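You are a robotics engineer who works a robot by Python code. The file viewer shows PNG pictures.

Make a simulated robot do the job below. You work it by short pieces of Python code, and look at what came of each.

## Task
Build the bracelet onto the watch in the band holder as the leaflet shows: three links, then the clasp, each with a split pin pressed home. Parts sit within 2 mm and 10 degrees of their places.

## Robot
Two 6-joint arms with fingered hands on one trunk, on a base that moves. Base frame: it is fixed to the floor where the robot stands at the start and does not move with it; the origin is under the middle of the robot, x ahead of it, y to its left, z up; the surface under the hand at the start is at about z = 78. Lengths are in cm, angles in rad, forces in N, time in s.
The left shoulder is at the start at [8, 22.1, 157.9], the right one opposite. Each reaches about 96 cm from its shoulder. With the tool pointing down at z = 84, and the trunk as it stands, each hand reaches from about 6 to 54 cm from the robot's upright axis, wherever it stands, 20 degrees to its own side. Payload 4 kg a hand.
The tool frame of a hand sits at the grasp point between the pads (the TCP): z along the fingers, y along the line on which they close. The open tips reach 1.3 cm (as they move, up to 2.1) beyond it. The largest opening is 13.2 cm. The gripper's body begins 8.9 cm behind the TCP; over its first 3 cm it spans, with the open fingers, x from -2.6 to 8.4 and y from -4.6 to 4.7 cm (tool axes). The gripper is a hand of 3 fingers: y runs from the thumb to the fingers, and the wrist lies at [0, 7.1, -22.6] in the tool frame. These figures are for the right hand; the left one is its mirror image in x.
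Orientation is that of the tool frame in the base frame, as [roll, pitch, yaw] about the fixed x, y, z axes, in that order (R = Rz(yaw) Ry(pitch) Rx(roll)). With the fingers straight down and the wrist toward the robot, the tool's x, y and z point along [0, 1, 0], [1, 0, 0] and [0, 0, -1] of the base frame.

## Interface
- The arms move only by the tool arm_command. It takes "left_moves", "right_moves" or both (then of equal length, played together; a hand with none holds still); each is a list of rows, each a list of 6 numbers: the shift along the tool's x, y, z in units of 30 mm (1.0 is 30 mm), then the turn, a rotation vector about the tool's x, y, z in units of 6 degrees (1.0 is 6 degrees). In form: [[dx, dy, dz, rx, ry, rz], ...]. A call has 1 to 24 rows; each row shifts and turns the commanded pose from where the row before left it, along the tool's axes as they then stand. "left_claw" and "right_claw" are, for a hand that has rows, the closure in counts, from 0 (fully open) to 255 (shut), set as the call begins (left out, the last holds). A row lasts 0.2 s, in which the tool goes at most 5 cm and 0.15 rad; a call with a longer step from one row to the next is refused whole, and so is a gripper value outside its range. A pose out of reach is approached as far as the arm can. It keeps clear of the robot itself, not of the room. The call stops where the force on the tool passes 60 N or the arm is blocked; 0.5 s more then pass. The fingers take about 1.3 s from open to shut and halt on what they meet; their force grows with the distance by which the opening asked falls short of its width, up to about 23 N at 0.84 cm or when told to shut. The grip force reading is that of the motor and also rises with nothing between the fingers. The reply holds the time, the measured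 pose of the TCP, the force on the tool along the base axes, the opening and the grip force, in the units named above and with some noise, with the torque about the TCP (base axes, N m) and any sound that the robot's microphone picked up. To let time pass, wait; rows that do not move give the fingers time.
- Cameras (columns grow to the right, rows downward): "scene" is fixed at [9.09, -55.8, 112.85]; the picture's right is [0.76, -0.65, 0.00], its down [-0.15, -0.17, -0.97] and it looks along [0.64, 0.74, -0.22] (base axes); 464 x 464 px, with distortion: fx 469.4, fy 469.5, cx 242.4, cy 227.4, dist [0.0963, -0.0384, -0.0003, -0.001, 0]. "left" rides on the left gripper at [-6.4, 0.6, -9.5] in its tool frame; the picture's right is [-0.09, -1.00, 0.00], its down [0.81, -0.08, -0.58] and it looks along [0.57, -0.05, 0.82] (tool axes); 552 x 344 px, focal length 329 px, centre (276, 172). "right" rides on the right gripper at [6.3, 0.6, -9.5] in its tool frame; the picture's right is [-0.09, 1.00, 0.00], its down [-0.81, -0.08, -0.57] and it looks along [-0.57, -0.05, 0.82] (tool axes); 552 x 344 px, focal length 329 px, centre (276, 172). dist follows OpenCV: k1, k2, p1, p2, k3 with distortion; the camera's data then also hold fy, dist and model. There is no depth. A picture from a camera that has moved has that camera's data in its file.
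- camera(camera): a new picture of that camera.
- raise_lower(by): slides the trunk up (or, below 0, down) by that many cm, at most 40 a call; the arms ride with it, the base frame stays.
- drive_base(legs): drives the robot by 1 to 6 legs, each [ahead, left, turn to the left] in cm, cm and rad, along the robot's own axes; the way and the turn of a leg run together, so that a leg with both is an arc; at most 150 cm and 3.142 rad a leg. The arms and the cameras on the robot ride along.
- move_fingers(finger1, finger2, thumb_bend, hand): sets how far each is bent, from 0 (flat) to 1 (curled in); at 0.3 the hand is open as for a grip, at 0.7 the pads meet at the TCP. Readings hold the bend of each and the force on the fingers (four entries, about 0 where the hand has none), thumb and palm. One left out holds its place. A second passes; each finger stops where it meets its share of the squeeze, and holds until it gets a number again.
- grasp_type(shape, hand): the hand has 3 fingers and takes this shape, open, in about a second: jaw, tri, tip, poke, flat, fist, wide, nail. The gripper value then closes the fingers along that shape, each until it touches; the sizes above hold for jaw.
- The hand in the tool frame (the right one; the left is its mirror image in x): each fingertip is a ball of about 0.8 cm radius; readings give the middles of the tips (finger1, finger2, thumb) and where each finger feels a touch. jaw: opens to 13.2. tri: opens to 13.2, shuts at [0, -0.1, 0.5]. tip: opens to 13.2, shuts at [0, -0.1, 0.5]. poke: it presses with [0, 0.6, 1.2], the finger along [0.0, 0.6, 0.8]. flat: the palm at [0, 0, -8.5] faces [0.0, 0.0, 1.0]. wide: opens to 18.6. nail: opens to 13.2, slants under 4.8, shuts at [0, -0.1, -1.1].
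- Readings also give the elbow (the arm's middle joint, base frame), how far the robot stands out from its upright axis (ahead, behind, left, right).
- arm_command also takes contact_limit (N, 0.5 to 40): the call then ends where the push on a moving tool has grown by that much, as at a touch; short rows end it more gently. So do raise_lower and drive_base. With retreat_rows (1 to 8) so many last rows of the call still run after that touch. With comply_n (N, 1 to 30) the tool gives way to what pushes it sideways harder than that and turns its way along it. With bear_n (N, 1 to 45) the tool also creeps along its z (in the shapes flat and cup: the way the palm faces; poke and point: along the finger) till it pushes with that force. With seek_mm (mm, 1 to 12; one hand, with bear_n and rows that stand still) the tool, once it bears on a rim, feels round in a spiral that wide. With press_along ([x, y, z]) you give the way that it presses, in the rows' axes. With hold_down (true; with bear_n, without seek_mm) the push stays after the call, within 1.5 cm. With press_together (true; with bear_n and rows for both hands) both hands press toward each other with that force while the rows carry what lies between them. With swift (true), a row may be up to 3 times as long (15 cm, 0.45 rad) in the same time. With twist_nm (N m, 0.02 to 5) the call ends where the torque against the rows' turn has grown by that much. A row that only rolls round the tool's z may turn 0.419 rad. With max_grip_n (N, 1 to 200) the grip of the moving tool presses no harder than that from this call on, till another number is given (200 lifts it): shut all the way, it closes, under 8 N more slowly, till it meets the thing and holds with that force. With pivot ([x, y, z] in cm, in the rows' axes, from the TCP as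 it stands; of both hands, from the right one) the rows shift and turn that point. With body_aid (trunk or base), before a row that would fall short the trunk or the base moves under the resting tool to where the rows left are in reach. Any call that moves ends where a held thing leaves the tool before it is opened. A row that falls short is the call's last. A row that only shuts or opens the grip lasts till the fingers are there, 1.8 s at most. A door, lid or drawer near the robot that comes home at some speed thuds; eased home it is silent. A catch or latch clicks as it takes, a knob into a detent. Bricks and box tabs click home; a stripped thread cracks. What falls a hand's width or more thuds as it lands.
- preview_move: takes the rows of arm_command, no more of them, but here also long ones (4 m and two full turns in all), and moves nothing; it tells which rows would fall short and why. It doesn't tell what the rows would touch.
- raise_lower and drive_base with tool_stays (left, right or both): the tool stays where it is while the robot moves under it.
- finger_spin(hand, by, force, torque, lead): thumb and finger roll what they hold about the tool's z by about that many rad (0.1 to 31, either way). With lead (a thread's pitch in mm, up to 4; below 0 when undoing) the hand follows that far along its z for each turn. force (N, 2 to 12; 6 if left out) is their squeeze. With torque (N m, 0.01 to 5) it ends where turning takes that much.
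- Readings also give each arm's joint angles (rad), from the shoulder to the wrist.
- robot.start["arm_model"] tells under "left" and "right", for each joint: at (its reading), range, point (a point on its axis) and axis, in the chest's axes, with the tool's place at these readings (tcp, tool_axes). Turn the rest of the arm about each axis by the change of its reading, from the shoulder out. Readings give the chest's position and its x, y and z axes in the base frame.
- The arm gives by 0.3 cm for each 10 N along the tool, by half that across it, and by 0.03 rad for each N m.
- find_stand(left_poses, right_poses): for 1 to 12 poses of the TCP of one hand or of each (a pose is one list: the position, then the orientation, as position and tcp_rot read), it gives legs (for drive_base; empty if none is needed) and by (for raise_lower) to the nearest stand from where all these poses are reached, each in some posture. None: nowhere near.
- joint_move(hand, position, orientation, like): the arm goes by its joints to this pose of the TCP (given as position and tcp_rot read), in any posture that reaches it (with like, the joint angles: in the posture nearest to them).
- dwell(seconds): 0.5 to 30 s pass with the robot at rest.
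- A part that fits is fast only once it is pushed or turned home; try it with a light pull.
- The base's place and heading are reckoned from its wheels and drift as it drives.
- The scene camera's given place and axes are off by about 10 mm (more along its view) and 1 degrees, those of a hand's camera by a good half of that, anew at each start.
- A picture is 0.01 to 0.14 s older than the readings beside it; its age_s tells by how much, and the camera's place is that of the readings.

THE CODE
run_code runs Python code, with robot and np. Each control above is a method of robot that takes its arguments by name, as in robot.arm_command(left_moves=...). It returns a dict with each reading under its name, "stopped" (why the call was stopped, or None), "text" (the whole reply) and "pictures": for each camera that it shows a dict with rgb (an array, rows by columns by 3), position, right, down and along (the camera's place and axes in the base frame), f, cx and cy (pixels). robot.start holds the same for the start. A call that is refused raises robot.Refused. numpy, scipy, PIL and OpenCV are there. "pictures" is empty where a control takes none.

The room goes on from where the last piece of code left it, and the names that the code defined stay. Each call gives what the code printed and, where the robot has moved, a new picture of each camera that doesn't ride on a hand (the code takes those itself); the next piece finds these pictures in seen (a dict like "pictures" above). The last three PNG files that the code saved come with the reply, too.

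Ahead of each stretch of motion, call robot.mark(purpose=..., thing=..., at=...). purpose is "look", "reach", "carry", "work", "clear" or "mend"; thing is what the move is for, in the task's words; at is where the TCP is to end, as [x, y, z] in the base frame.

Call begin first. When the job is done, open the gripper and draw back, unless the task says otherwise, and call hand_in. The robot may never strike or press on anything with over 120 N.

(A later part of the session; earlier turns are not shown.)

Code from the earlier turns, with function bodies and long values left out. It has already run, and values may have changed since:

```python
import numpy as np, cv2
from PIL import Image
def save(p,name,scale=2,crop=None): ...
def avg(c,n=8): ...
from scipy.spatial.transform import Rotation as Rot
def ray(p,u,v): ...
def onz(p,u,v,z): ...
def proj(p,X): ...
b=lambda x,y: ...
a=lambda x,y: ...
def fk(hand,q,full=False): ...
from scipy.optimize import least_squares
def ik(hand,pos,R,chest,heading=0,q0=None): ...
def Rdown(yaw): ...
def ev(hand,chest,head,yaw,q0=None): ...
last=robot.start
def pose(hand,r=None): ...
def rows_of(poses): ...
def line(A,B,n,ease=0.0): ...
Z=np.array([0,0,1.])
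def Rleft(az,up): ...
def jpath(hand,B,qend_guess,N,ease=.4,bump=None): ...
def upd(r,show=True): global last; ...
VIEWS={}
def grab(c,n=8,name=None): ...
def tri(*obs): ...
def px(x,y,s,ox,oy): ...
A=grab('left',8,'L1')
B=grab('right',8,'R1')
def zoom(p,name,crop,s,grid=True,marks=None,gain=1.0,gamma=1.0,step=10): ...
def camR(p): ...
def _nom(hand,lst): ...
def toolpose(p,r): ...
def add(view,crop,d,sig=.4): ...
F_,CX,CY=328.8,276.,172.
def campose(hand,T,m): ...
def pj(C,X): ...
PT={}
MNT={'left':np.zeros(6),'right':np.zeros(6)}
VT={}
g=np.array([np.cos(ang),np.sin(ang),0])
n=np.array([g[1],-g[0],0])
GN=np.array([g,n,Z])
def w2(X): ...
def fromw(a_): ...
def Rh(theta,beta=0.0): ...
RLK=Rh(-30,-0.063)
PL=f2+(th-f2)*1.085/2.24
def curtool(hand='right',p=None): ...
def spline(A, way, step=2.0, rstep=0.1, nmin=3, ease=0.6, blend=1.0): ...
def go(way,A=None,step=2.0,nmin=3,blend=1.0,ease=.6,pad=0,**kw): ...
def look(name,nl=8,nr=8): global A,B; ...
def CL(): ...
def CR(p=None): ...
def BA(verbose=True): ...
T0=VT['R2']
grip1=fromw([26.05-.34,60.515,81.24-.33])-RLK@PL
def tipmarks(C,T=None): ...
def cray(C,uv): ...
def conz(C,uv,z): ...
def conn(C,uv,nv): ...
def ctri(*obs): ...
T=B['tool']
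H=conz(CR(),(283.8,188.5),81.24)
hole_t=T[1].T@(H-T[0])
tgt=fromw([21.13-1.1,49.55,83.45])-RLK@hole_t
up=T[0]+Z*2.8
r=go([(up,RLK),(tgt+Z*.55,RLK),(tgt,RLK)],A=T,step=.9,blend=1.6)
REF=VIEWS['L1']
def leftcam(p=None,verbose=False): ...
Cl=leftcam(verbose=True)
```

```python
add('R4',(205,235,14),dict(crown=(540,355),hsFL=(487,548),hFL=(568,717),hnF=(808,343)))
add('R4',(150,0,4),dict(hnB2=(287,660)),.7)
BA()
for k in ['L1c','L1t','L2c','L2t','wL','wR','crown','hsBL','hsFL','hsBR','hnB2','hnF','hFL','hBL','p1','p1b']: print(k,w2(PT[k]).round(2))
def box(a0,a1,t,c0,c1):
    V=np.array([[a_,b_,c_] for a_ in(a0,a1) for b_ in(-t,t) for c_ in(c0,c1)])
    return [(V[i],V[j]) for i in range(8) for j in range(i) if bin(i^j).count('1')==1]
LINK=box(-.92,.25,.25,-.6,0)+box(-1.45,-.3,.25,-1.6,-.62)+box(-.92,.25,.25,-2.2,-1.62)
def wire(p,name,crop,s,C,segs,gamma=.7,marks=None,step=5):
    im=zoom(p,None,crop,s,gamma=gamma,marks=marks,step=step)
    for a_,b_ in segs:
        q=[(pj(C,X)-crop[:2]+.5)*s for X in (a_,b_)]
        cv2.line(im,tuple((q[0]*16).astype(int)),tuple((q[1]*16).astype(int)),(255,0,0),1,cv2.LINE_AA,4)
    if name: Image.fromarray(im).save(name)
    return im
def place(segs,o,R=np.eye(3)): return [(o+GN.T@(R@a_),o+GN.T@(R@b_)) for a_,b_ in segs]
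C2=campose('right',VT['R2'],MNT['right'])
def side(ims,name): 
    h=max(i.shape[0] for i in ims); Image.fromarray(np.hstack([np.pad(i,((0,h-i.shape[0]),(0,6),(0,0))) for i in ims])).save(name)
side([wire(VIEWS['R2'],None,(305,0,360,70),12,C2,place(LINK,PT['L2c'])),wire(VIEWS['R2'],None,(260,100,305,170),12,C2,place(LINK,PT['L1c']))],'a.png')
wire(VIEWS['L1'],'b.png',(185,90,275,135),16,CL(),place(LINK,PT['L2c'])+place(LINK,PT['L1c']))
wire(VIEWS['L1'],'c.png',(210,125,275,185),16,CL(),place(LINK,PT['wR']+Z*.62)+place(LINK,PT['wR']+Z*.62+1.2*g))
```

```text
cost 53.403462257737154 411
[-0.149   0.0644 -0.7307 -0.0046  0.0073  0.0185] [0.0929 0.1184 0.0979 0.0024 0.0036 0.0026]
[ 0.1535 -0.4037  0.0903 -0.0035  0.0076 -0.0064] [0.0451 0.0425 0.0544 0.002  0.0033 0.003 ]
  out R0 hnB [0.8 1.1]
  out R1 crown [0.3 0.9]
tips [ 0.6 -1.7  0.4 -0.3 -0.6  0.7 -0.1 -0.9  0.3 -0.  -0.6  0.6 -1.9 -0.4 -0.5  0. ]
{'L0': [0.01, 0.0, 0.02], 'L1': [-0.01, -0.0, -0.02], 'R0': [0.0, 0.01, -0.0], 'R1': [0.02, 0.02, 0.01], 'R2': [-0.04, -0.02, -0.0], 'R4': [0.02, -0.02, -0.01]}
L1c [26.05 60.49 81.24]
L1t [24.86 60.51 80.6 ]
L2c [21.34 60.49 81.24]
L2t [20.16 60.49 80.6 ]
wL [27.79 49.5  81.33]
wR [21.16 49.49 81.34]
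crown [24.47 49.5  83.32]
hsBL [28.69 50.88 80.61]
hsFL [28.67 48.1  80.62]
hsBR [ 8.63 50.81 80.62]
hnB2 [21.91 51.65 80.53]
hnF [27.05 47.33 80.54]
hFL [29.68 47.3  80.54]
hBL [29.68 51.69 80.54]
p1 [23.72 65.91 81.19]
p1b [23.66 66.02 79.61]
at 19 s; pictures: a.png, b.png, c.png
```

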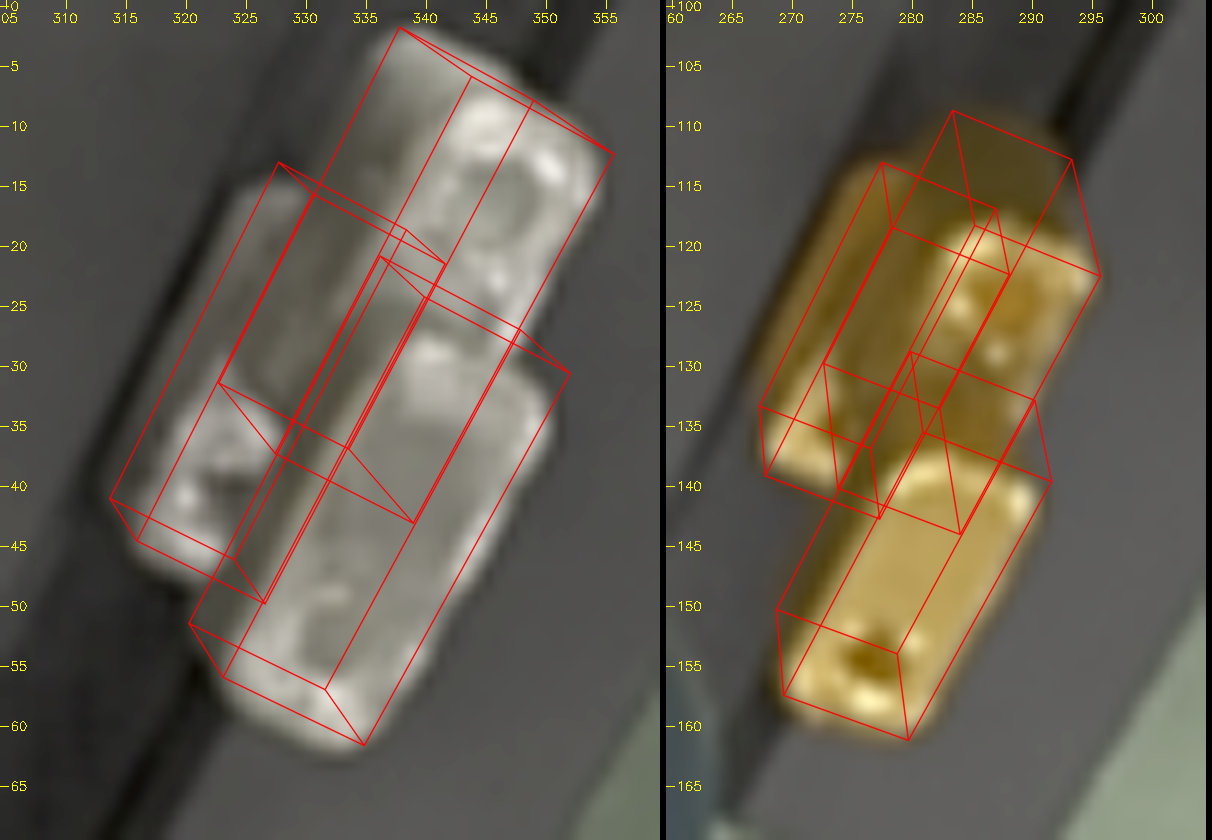

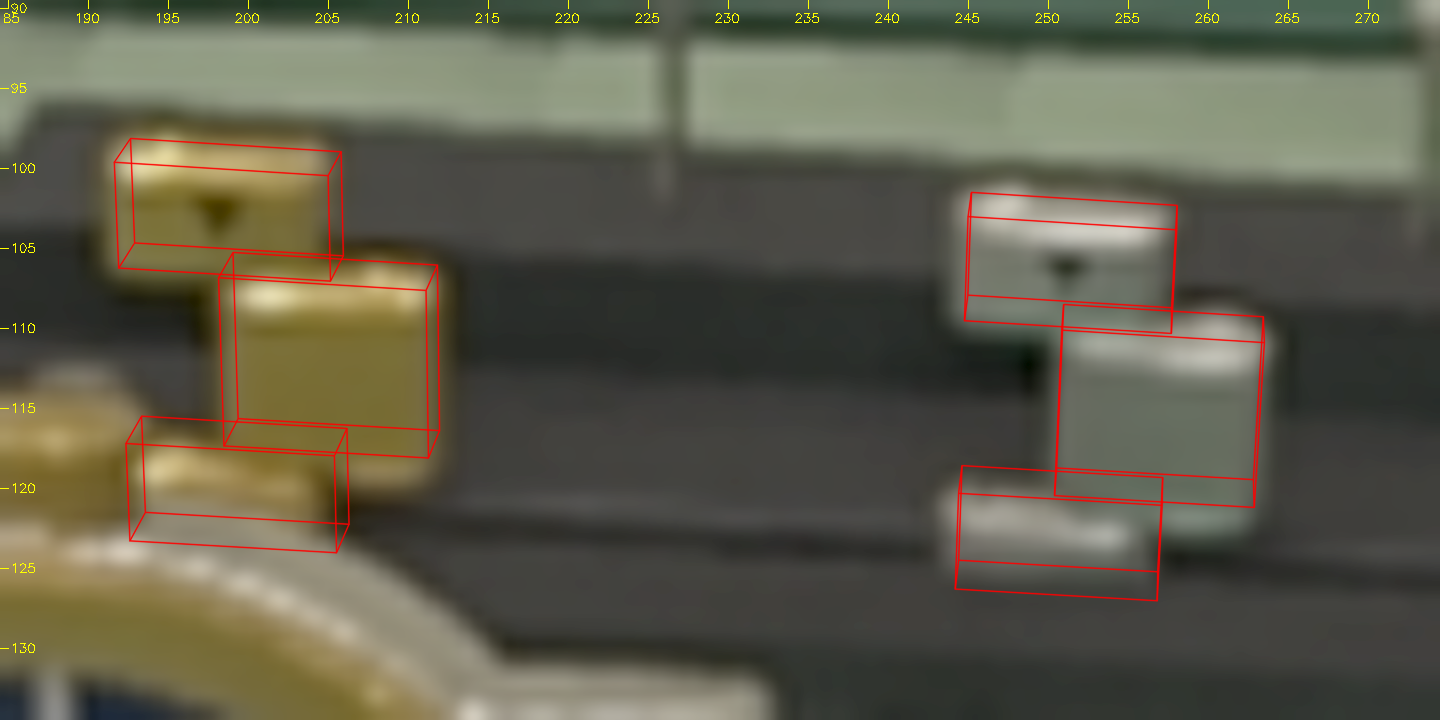

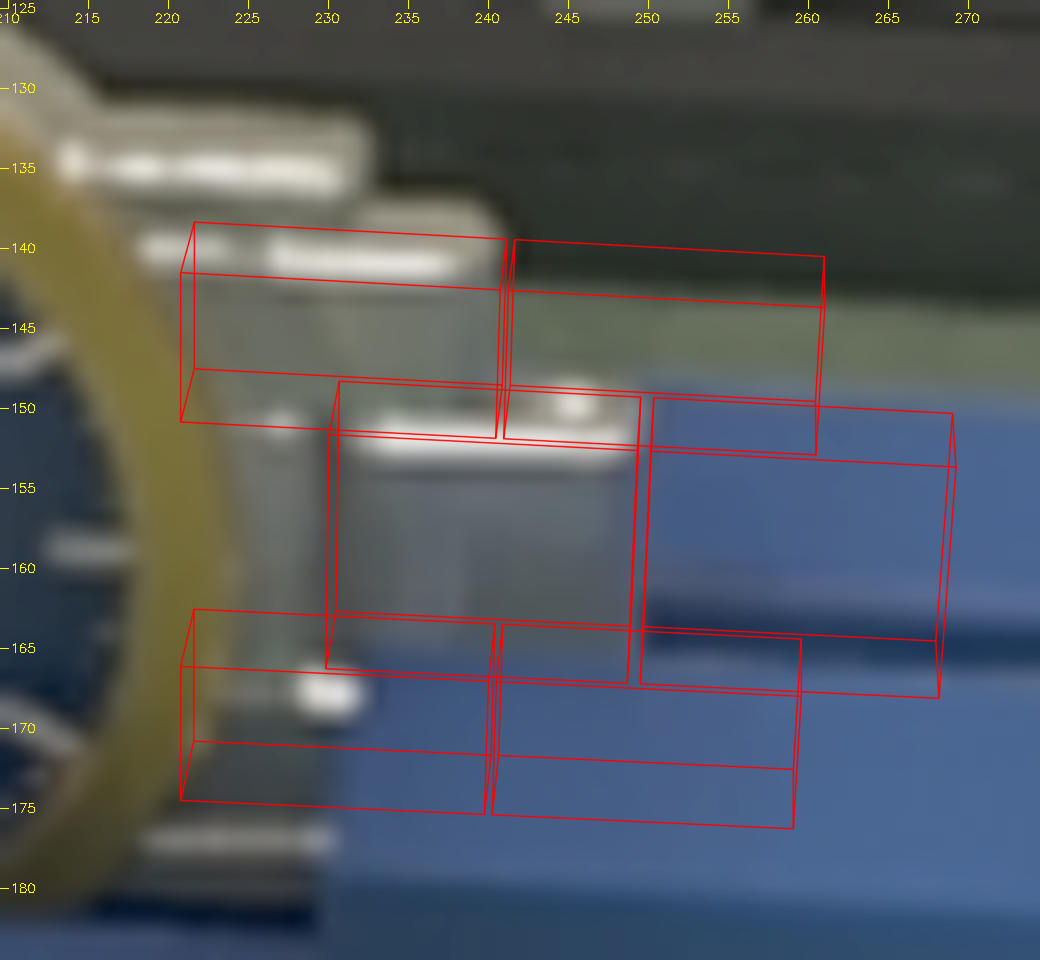

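```python
LINK=box(-.91,.25,.25,-.65,0)+box(-1.45,-.3,.25,-1.73,-.67)+box(-.91,.25,.25,-2.4,-1.75)
def fitpose(obs,o0,prior=np.radians([6,10,10])):
    def f(x):
        R=Rot.from_rotvec(x[3:]).as_matrix()
        return np.concatenate([(pj(C,GN.T@(x[:3]+R@np.array(X)))-uv)/s for C,X,uv,s in obs]+[x[3:]/prior])
    s=least_squares(f,np.r_[o0,0,0,0]); sd=np.sqrt(np.diag(np.linalg.inv(s.jac.T@s.jac)))
    print('origin',s.x[:3].round(2),sd[:3].round(2),'rot(g,n,z) deg',np.degrees(s.x[3:]).round(1),np.degrees(sd[3:]).round(1),'res',s.fun[:-3].round(1))
    return s.x[:3],Rot.from_rotvec(s.x[3:]).as_matrix()
Cl=leftcam(); Cr=campose('right',VT['R4'],MNT['right'])
o,Rl=fitpose([(Cr,(0,0,0),(282.3,187.8),.5),(Cr,(-.91,0,0),(296.2,170.6),.6),(Cr,(.25,0,0),(279.8,193.0),.8),
 (Cl,(.25,-.22,-2.4),(259.2,151.0),.4),(Cl,(-.91,-.22,-2.4),(277.3,153.8),.4),(Cl,(.25,-.22,-1.75),(259.4,141.8),.6),(Cl,(-.91,-.22,-1.75),(278.4,144.6),.6),(Cl,(-1.45,-.2,-1.73),(288.7,144.8),.5),(Cl,(-1.45,-.2,-.67),(290.5,129.3),.6)],[20,49.5,83.4])
print('bottom centre',o+Rl@[-.33,0,-2.4])
segs=place(LINK,fromw(o),Rl)
side([wire(A,None,(250,110,300,165),14,Cl,segs),wire(B,None,(265,150,315,205),14,Cr,segs)],'a.png')
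for uv in [(348.5,0),(352,0),(369.5,0),(374,0),(292.5,109),(295,109),(307,113),(312,114),(294,0),(418,20),(357,115)]: print(uv,w2(conz(Cr,uv,80.53)).round(2))
zoom(B,'b.png',(280,0,390,120),9,step=5)
```

```text
origin [20.   49.74 83.61] [0.02 0.02 0.03] rot(g,n,z) deg [ 3.4 -1.4  7.2] [2.3 0.6 1.4] res [ 0.6  0.5  0.7 -1.3 -1.1 -0.2 -0.5  0.7  1.  -0.2  0.6 -0.1  0.7 -0.7 -2.   0.2 -1.1 -1. ]
bottom centre [19.72272931 49.84847495 81.20303703]
(348.5, 0) [13.79 49.95 80.53]
(352, 0) [13.74 49.84 80.53]
(369.5, 0) [13.48 49.28 80.53]
(374, 0) [13.42 49.13 80.53]
(292.5, 109) [18.19 49.9  80.53]
(295, 109) [18.15 49.8  80.53]
(307, 113) [18.1  49.26 80.53]
(312, 114) [18.06 49.04 80.53]
(294, 0) [14.58 51.66 80.53]
(418, 20) [13.27 47.28 80.53]
(357, 115) [17.33 47.26 80.53]
at 19 s; pictures: a.png, b.png
```

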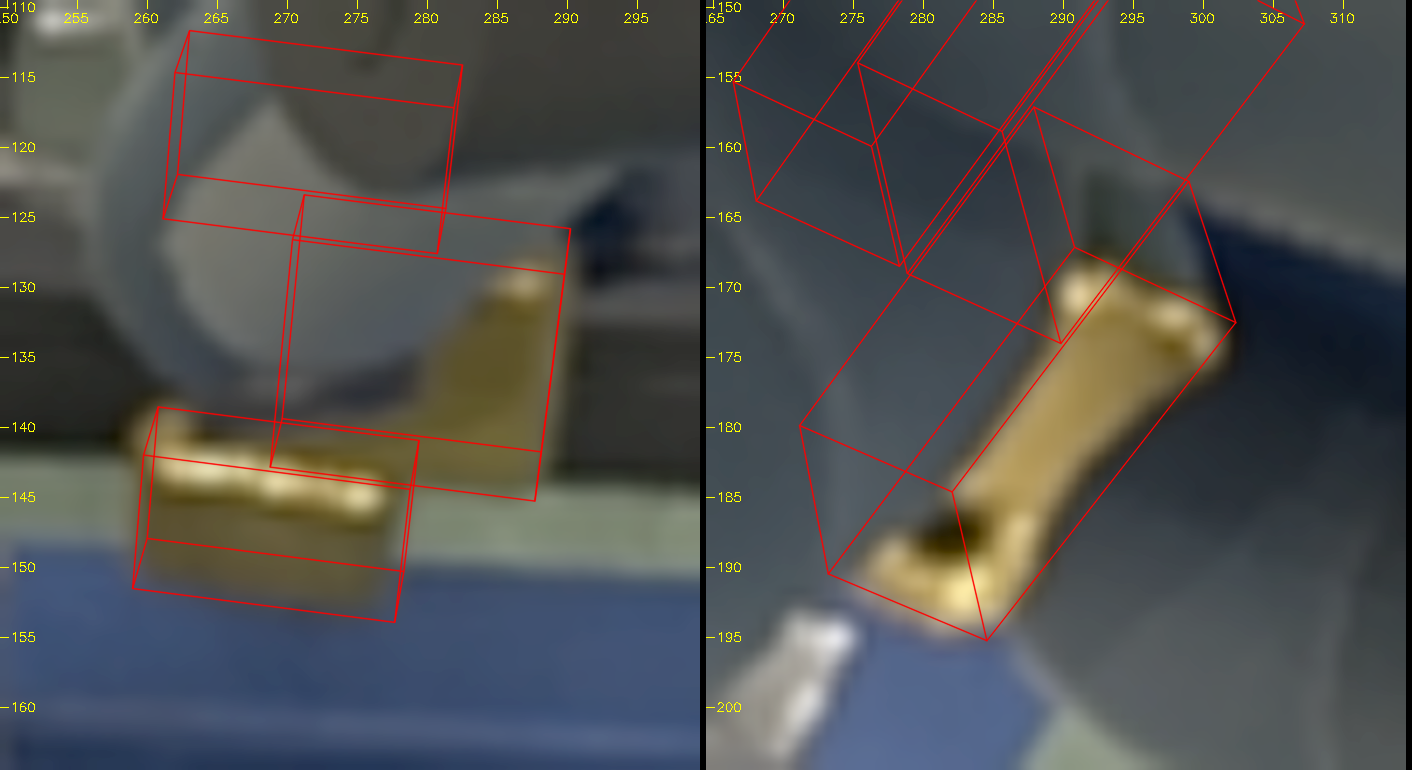

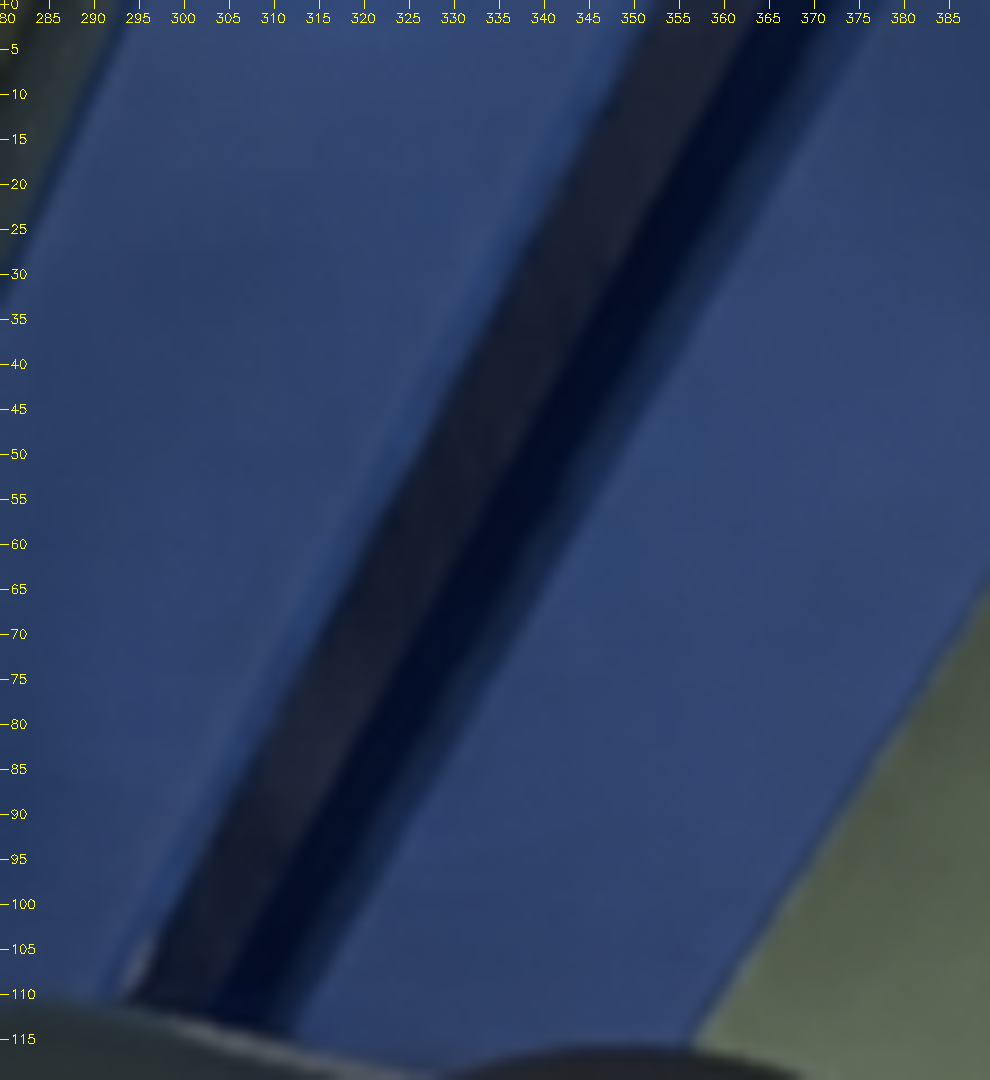

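```python
def toolfor(T,o,Rl,o2,Rl2=np.eye(3)):
    D=GN.T@Rl2@Rl.T@GN
    return fromw(o2)+D@(T[0]-fromw(o)),D@T[1]
Rl_=Rot.from_rotvec(np.radians([1.8,-2.0,6.5])).as_matrix()
T=VT['R4']; NG=49.48
w1=toolfor(T,o,Rl_,[20.1,NG,83.25]); w2_=toolfor(T,o,Rl_,[20.1,NG,82.08])
print(ik('right',*w2_,np.array(last['chest position']),0,last['right_joint angles']))
robot.mark(purpose='carry',thing='first gold link',at=[float(x) for x in w2_[0]])
rows=rows_of(line(T,w1,3,.3)+line(w1,w2_,6,.2)[1:])+[[0.]*6]*2
r=upd(robot.arm_command(right_moves=rows,contact_limit=2.5))
def feel(r=None):
    r=r or last; F=r.get('right_mean force',r['right_ft_force']); print('F gnz',w2(F).round(2),'fing',r['right_finger forces'],r.get('right_touch'))
feel()
look('5'); Cl=leftcam(); Cr=CR()
def carried(T0,o,Rl,T1):
    D=T1[1]@T0[1].T
    return w2(T1[0]+D@(fromw(o)-T0[0])),GN@D@GN.T@Rl
o5,R5=carried(T,o,Rl_,B['tool']); print(o5,np.degrees(Rot.from_matrix(R5).as_rotvec()))
segs=place(LINK,fromw(o5),R5)
side([wire(A,None,(225,120,300,180),11,Cl,segs),wire(B,None,(255,150,315,220),10,Cr,segs)],'a.png')
side([zoom(A,None,(225,120,300,180),11,gamma=.7),zoom(B,None,(255,150,315,220),10,gamma=.7)],'b.png')
```

```text
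(array([-0.41287821,  0.17464831,  0.        ,  1.51959203, -0.13808751, -1.12260182, -2.91470196]), np.float64(6.215310713551276e-12), np.float64(0.0872680422531178))
t 22.2 stop None R [53.29, -3.28, 81.98] [3.038, -0.011, -1.364] F [0.6, 0.0, 1.2] w 0.01 grip 10.0
F gnz [0.31 0.68 0.62] fing [0.0, 7.6, 0.0, 0.1, 10.3, 0.0] [None, [-0.81, 0.16, 0.43], [-0.15, -0.26, 0.4]]
tool [19.31 49.85 82.05] tips [[1.17, 0.11, 0.28], [-1.18, 0.56, 0.52], [-0.07, -0.7, 0.38]]
[20.14948606 49.45513917 82.00507501] [ 0.06880151 -0.19058721 -0.07414736]
at 22 s; pictures: scene, a.png, b.png
```

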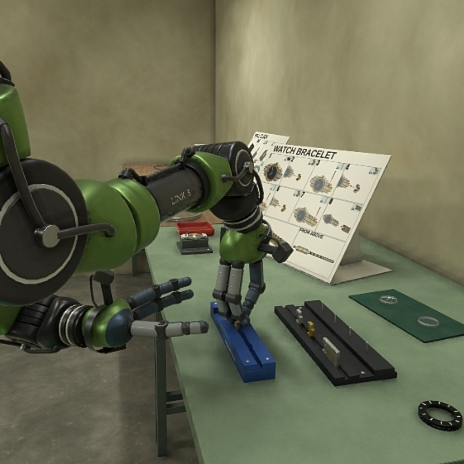

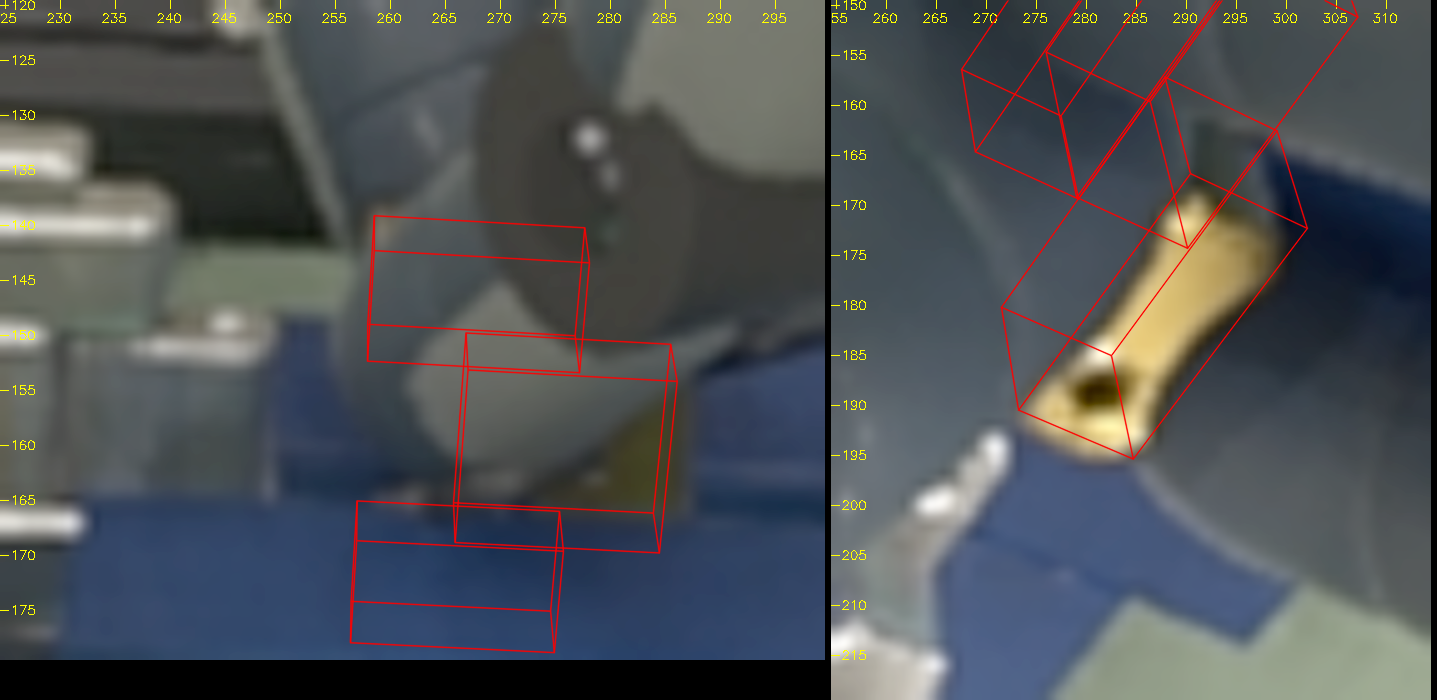

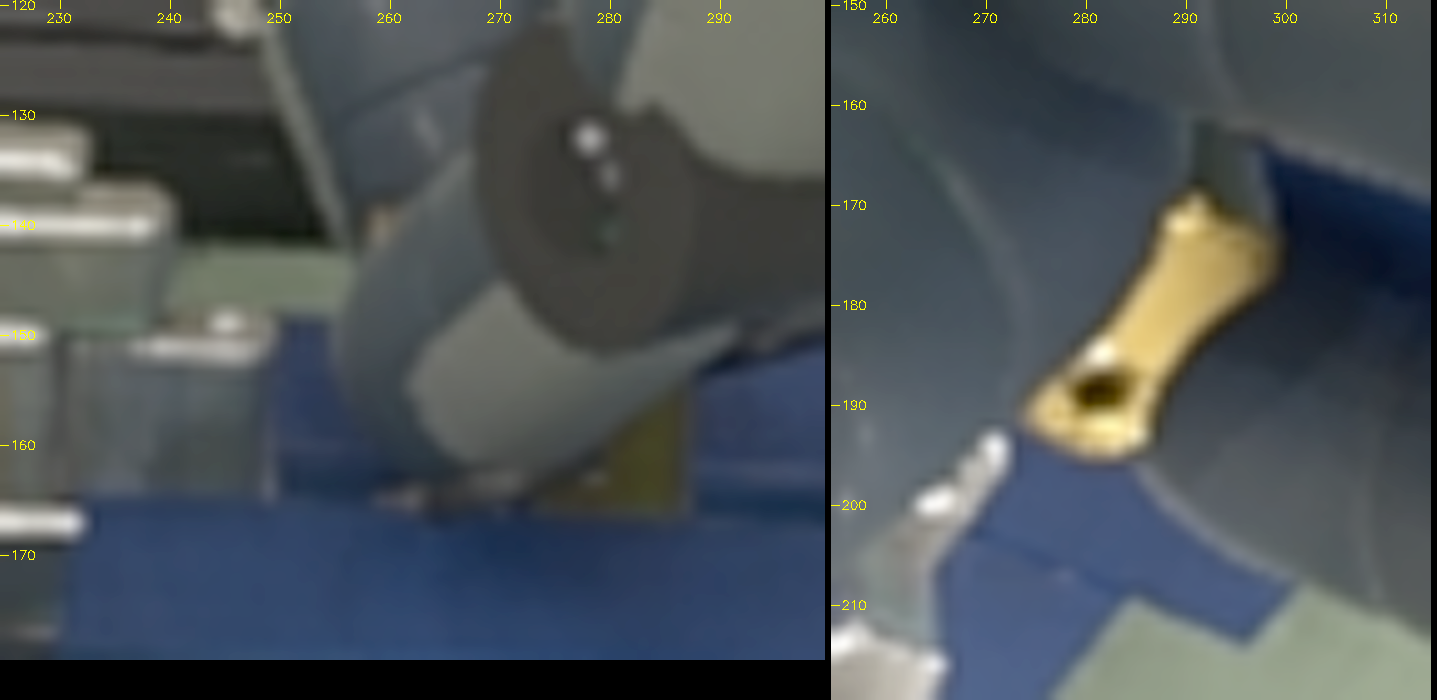

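```python
def shift(steps,**kw):
    R=pose('right')[1]
    rows=[[*map(float,R.T@fromw(s)/3),0.,0.,0.] for s in steps]
    r=upd(robot.arm_command(right_moves=rows,**kw))
    extra=[l for l in r['text'].split('\n') if not l.startswith(('left','right_','right j','clock','trunk','robot x','stands','chest'))]
    if extra: print(extra)
    feel(r); return r
robot.mark(purpose='work',thing='first gold link',at=[float(x) for x in B['tool'][0]+1.05*g])
shift([(.14,0.008,0)]*3+[(.075,0,0)]*9+[(0,0,0)]*3,contact_limit=3)
look('6'); Cl=leftcam(); Cr=CR()
o6,R6=carried(T,o,Rl_,B['tool']); print(o6)
HOME=lambda i: fromw([21.16-1.2*i,49.49,82.04])
segs=place(LINK,HOME(0))
side([wire(A,None,(215,120,290,180),11,Cl,segs),wire(B,None,(255,150,315,220),10,Cr,segs)],'a.png')
side([zoom(A,None,(215,120,290,180),11,gamma=.7),zoom(B,None,(255,150,315,220),10,gamma=.7)],'b.png')
```

```text
t 24.9 stop stopped in row 11 (right hand): the force on the tool changed by as much as was asked; the commanded pose now lies on the row's line, as far along as the tool got R [53.64, -2.65, 82.1] [3.036, -0.011, -1.364] F [0.8, -2.0, -0.1] w 0.01 grip 9.9
["stopped in row 11 (right hand): the force on the tool changed by as much as was asked; the commanded pose now lies on the row's line, as far along as the tool got"]
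F gnz [-1.48  1.56 -0.1 ] fing [0.0, 8.1, 0.0, 0.1, 10.4, 0.1] [None, [-0.82, 0.15, 0.43], [-0.19, -0.2, 0.41]]
tool [19.96 49.88 82.13] tips [[1.17, 0.11, 0.28], [-1.18, 0.56, 0.52], [-0.07, -0.7, 0.38]]
[20.80540211 49.49133909 82.09182123]
at 25 s; pictures: scene, a.png, b.png
```

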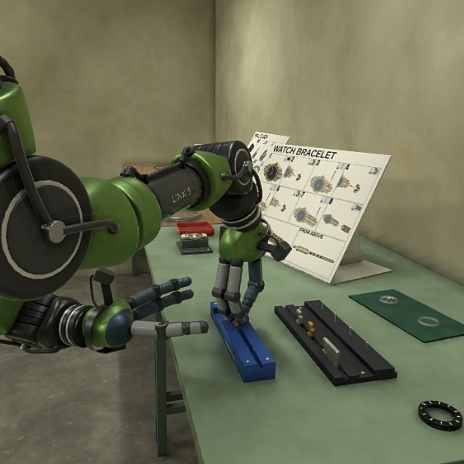

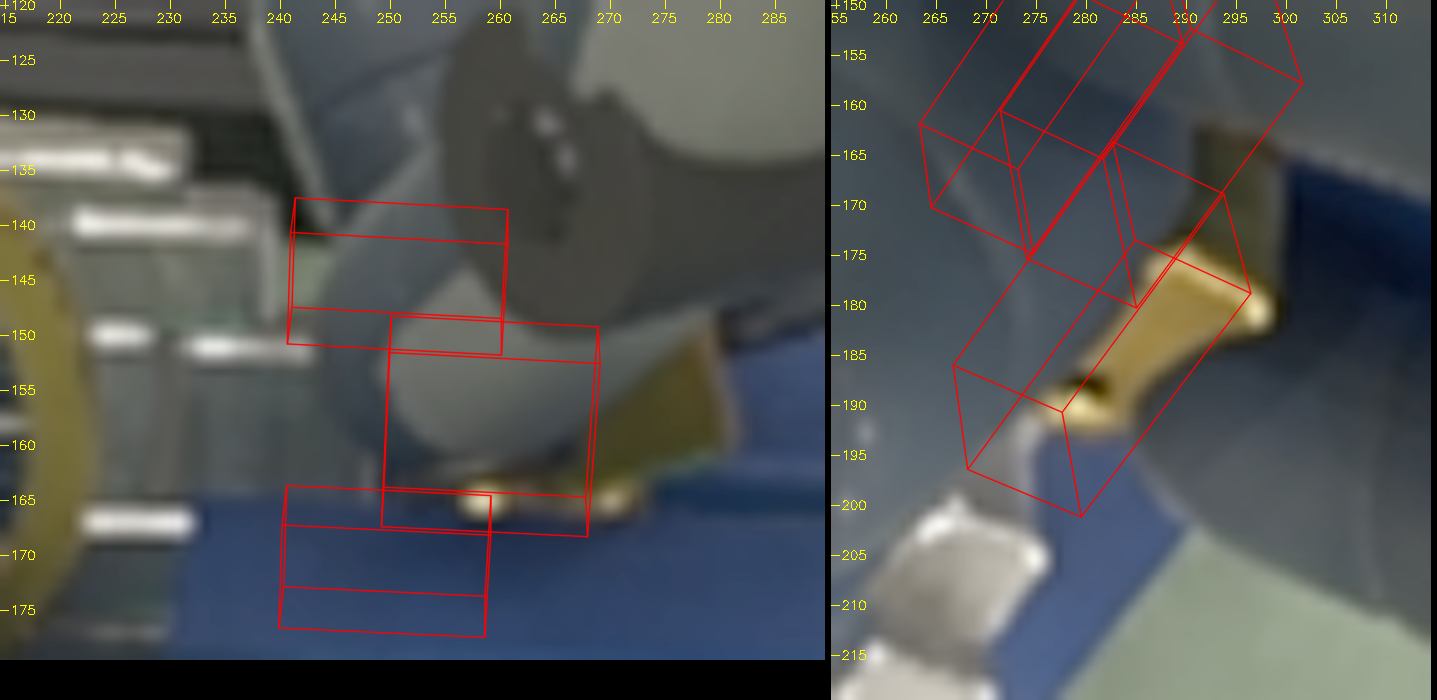

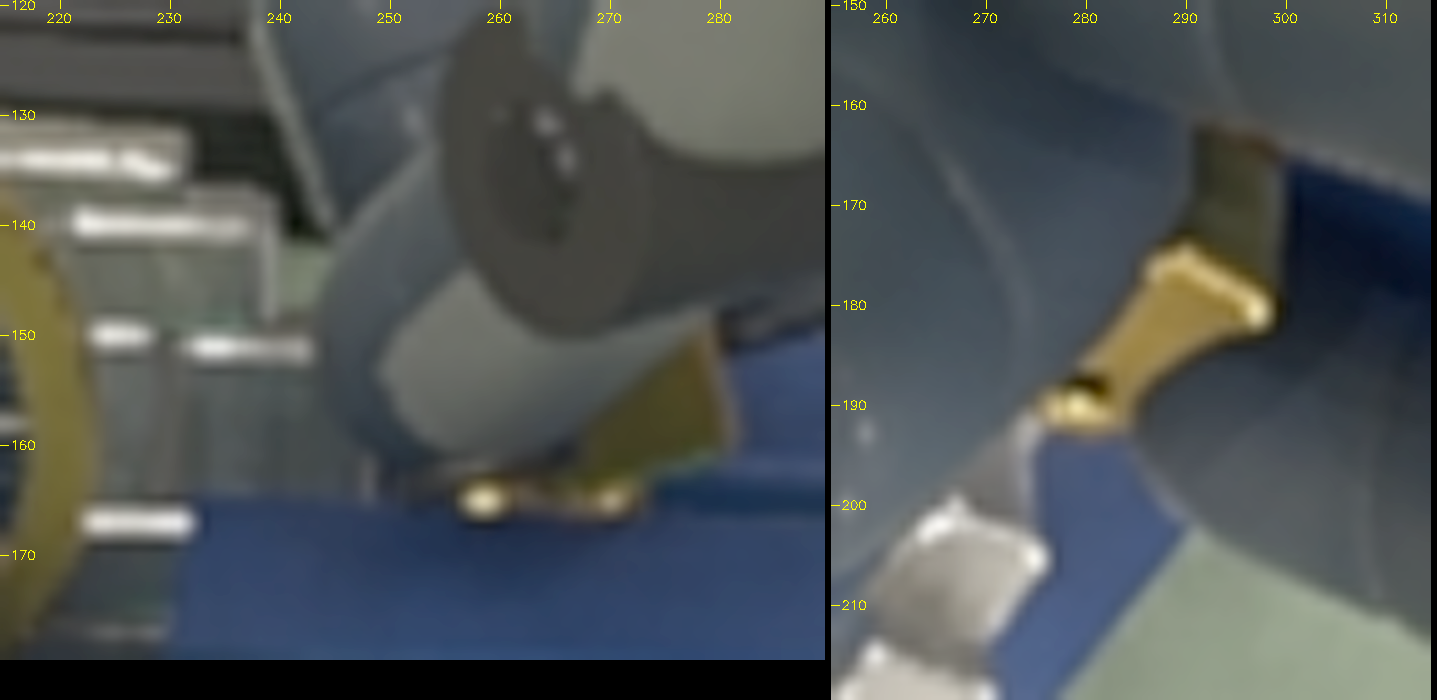

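```python
robot.mark(purpose='mend',thing='first gold link',at=[float(x) for x in B['tool'][0]-.7*g])
shift([(-.15,0,0),(-.2,0,-.02),(-.2,0,-.02),(-.13,0,0),(0,0,0)])
look('7',4,4); Cl=leftcam(); Cr=CR()
i1=zoom(A,None,(230,120,305,180),9,gamma=.7); i2=zoom(B,None,(255,150,315,220),8,gamma=.7)
side([i1,i2],'a.png')
```

```text
t 26.2 stop None R [53.38, -3.21, 82.07] [3.038, -0.011, -1.364] F [1.4, -1.4, 2.6] w 0.01 grip 9.8
F gnz [-0.69  1.86  2.6 ] fing [0.0, 8.1, 0.0, 0.1, 10.7, 0.0] [None, [-0.77, 0.2, 0.46], [-0.18, -0.18, 0.36]]
tool [19.46 49.86 82.09] tips [[1.17, 0.11, 0.28], [-1.18, 0.56, 0.52], [-0.07, -0.7, 0.38]]
at 26 s; pictures: scene, a.png
```

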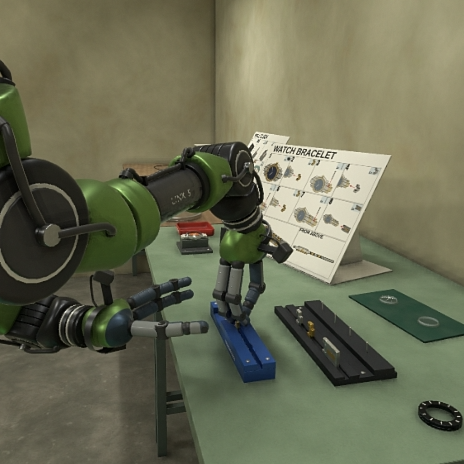

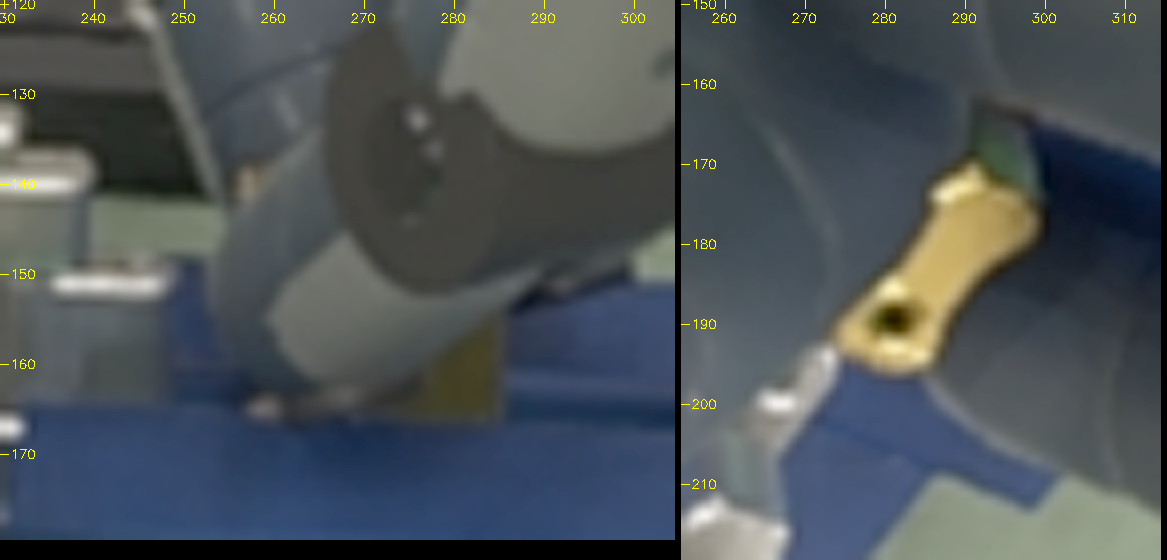

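```python
robot.mark(purpose='work',thing='first gold link',at=[float(x) for x in B['tool'][0]+1.3*g])
upd(robot.arm_command(right_moves=[[0.]*6],right_claw=225)); feel()
look('8',6,6); Cl=leftcam(); Cr=CR()
def tipsw(T=None):
    T=T or B['tool']; return np.array([w2(T[0]+T[1]@np.array(t)) for t in last['right_fingertips']])
print(tipsw().round(2))
segs=place(LINK,fromw([20.25,49.49,82.04]))
side([wire(A,None,(230,120,325,180),8,Cl,segs,marks=tipmarks(Cl)),wire(B,None,(245,120,335,220),7,Cr,segs,marks=tipmarks(Cr))],'a.png')
side([zoom(A,None,(230,120,325,180),8,gamma=.7),zoom(B,None,(245,120,335,220),7,gamma=.7)],'b.png')
```

```text
t 27.5 stop None R [53.17, -3.23, 82.11] [3.038, -0.011, -1.364] F [-1.2, -0.5, 3.7] w 2.07 grip 0.1
F gnz [-0.41 -0.06  2.06] fing [0.0, 0.1, 0.1, 0.0, 3.2, 0.0] [None, None, [-0.48, -2.02, 1.34]]
tool [19.4  49.74 82.09] tips [[1.22, 1.54, 0.48], [-1.16, 1.65, 0.48], [0.01, -1.99, 0.32]]
[[17.47 49.2  81.78]
 [19.32 47.7  81.77]
 [20.54 51.32 81.56]]
at 28 s; pictures: scene, a.png, b.png
```

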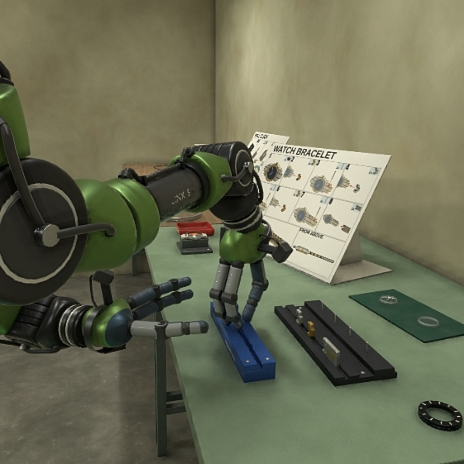

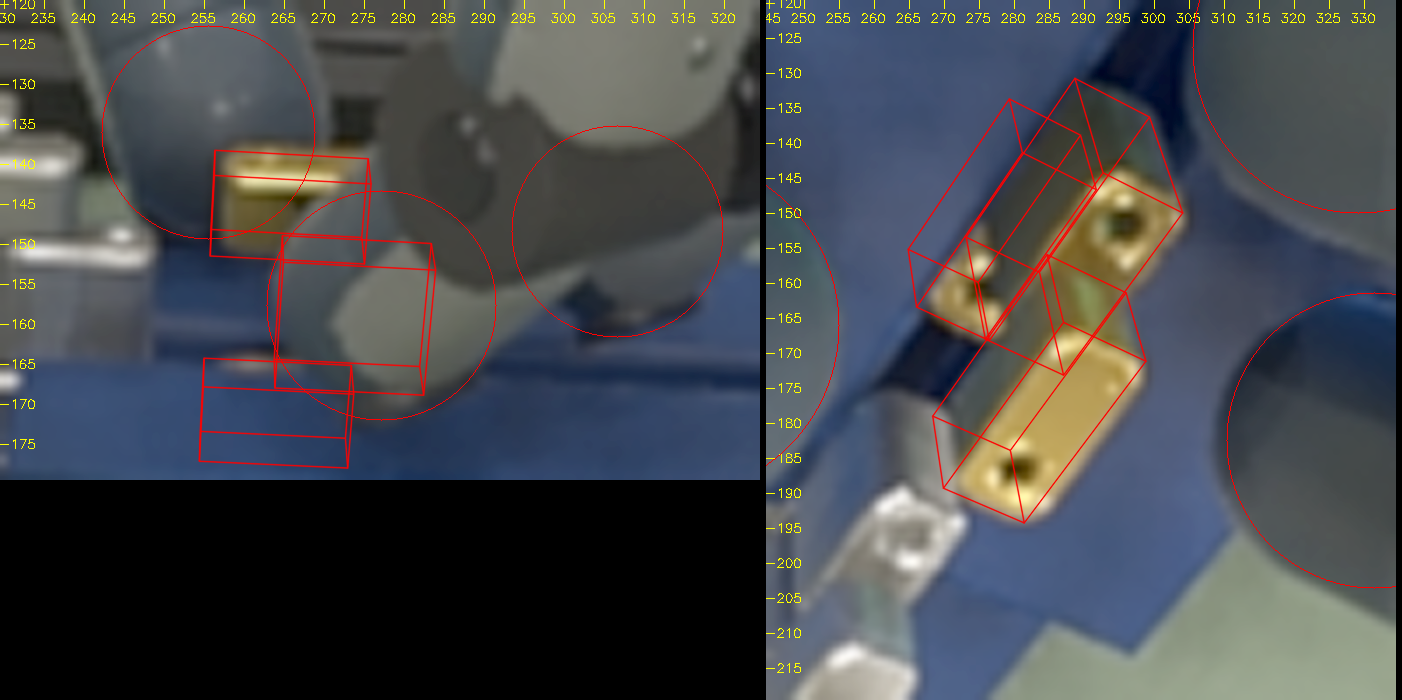

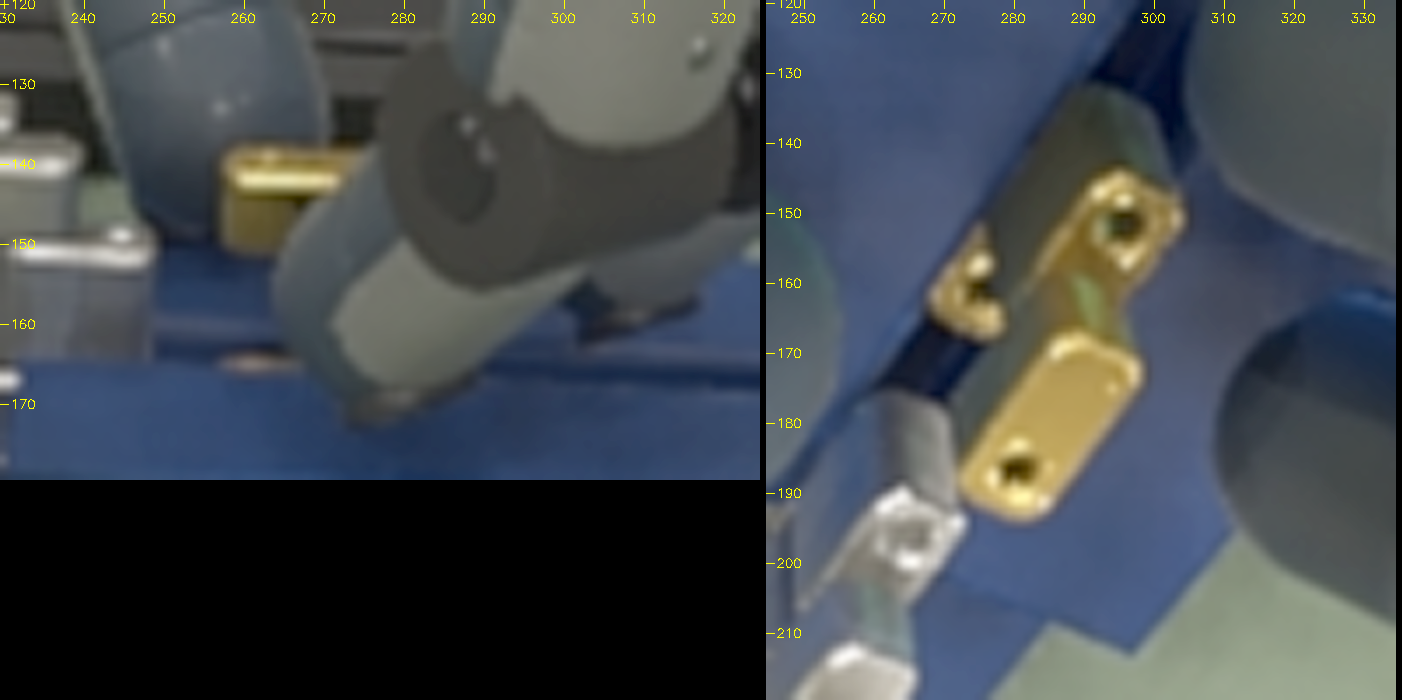

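```python
def rotw(v): return GN.T@Rot.from_rotvec(np.radians(v)).as_matrix()@GN
T=B['tool']; F1=np.array([1.2,1.55,.49])
Rp=rotw([-1.5,-7,0])@T[1]; Pp=fromw([17.75,49.47,81.62])-Rp@F1
print(tipsw((Pp,Rp)).round(2), w2(Pp+Rp@[-.48,-1.7,1.34]), w2(T[0]+T[1]@[-.48,-2.02,1.34]))
for dg in (0,1.3): print(ik('right',Pp+dg*g,Rp,np.array(last['chest position']),0,last['right_joint angles']))
```

```text
[[17.74 49.49 81.63]
 [19.57 47.99 81.88]
 [20.82 51.6  81.73]] [21.08786457 50.97395085 80.78083853] [20.88290602 50.97060329 80.53939017]
(array([-0.36063054,  0.1434732 ,  0.        ,  1.54435113, -0.01007584, -1.03798365, -2.95304482]), np.float64(3.402293344257445e-12), np.float64(0.04892518250208333))
(array([-0.38115622,  0.16910801,  0.        ,  1.51152209, -0.02459274, -1.03114317, -2.92918117]), np.float64(3.627686205538097e-14), np.float64(0.07278882817403476))
at 28 s; pictures: none, as the robot has not moved
```

```python
Rp=rotw([-1.5,-7,3])@T[1]; Pp=fromw([17.75,49.47,81.62])-Rp@F1
print(tipsw((Pp,Rp)).round(2),ik('right',Pp,Rp,np.array(last['chest position']),0,last['right_joint angles']))
upd(robot.arm_command(right_moves=rows_of(line(T,(Pp,Rp),3,.3)))); feel()
shift([(.15,0,0)]*4+[(.08,0,0)]*9+[(0,0,0)]*2,contact_limit=4)
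look('9',6,6); Cl=leftcam(); Cr=CR(); print(tipsw().round(2))
segs=place(LINK,HOME(0))
side([wire(A,None,(220,120,315,180),8,Cl,segs),wire(B,None,(245,120,335,220),7,Cr,segs)],'a.png')
side([zoom(A,None,(220,120,315,180),8,gamma=.7),zoom(B,None,(245,120,335,220),7,gamma=.7)],'b.png')
```

```text
[[17.74 49.49 81.63]
 [19.65 48.08 81.88]
 [20.7  51.76 81.72]] (array([-0.36496417,  0.1446026 ,  0.        ,  1.54325001, -0.04806872, -1.04245092, -2.88782   ]), np.float64(1.3058861132274578e-10), np.float64(0.11415000280910892))
t 28.6 stop None R [53.67, -3.38, 82.24] [3.084, 0.096, -1.42] F [-0.3, -1.3, 2.6] w 1.64 grip 0.0
F gnz [-1.31  0.27  2.6 ] fing [0.0, 0.0, 0.0, 0.0, 2.0, 0.1] [None, None, [-0.06, -2.01, 1.56]]
t 31.7 stop None R [54.16, -2.07, 82.16] [3.084, 0.098, -1.42] F [-0.7, -0.1, 0.4] w 1.64 grip 0.1
F gnz [ 0.23  0.08 -0.28] fing [0.1, 0.1, 0.1, 0.0, 0.2, 0.0] None
tool [20.8  50.05 82.22] tips [[1.22, 1.54, 0.48], [-1.16, 1.65, 0.48], [0.01, -1.71, 0.29]]
[[18.96 49.39 81.71]
 [20.87 47.99 81.95]
 [21.75 51.44 81.83]]
at 32 s; pictures: scene, a.png, b.png
```

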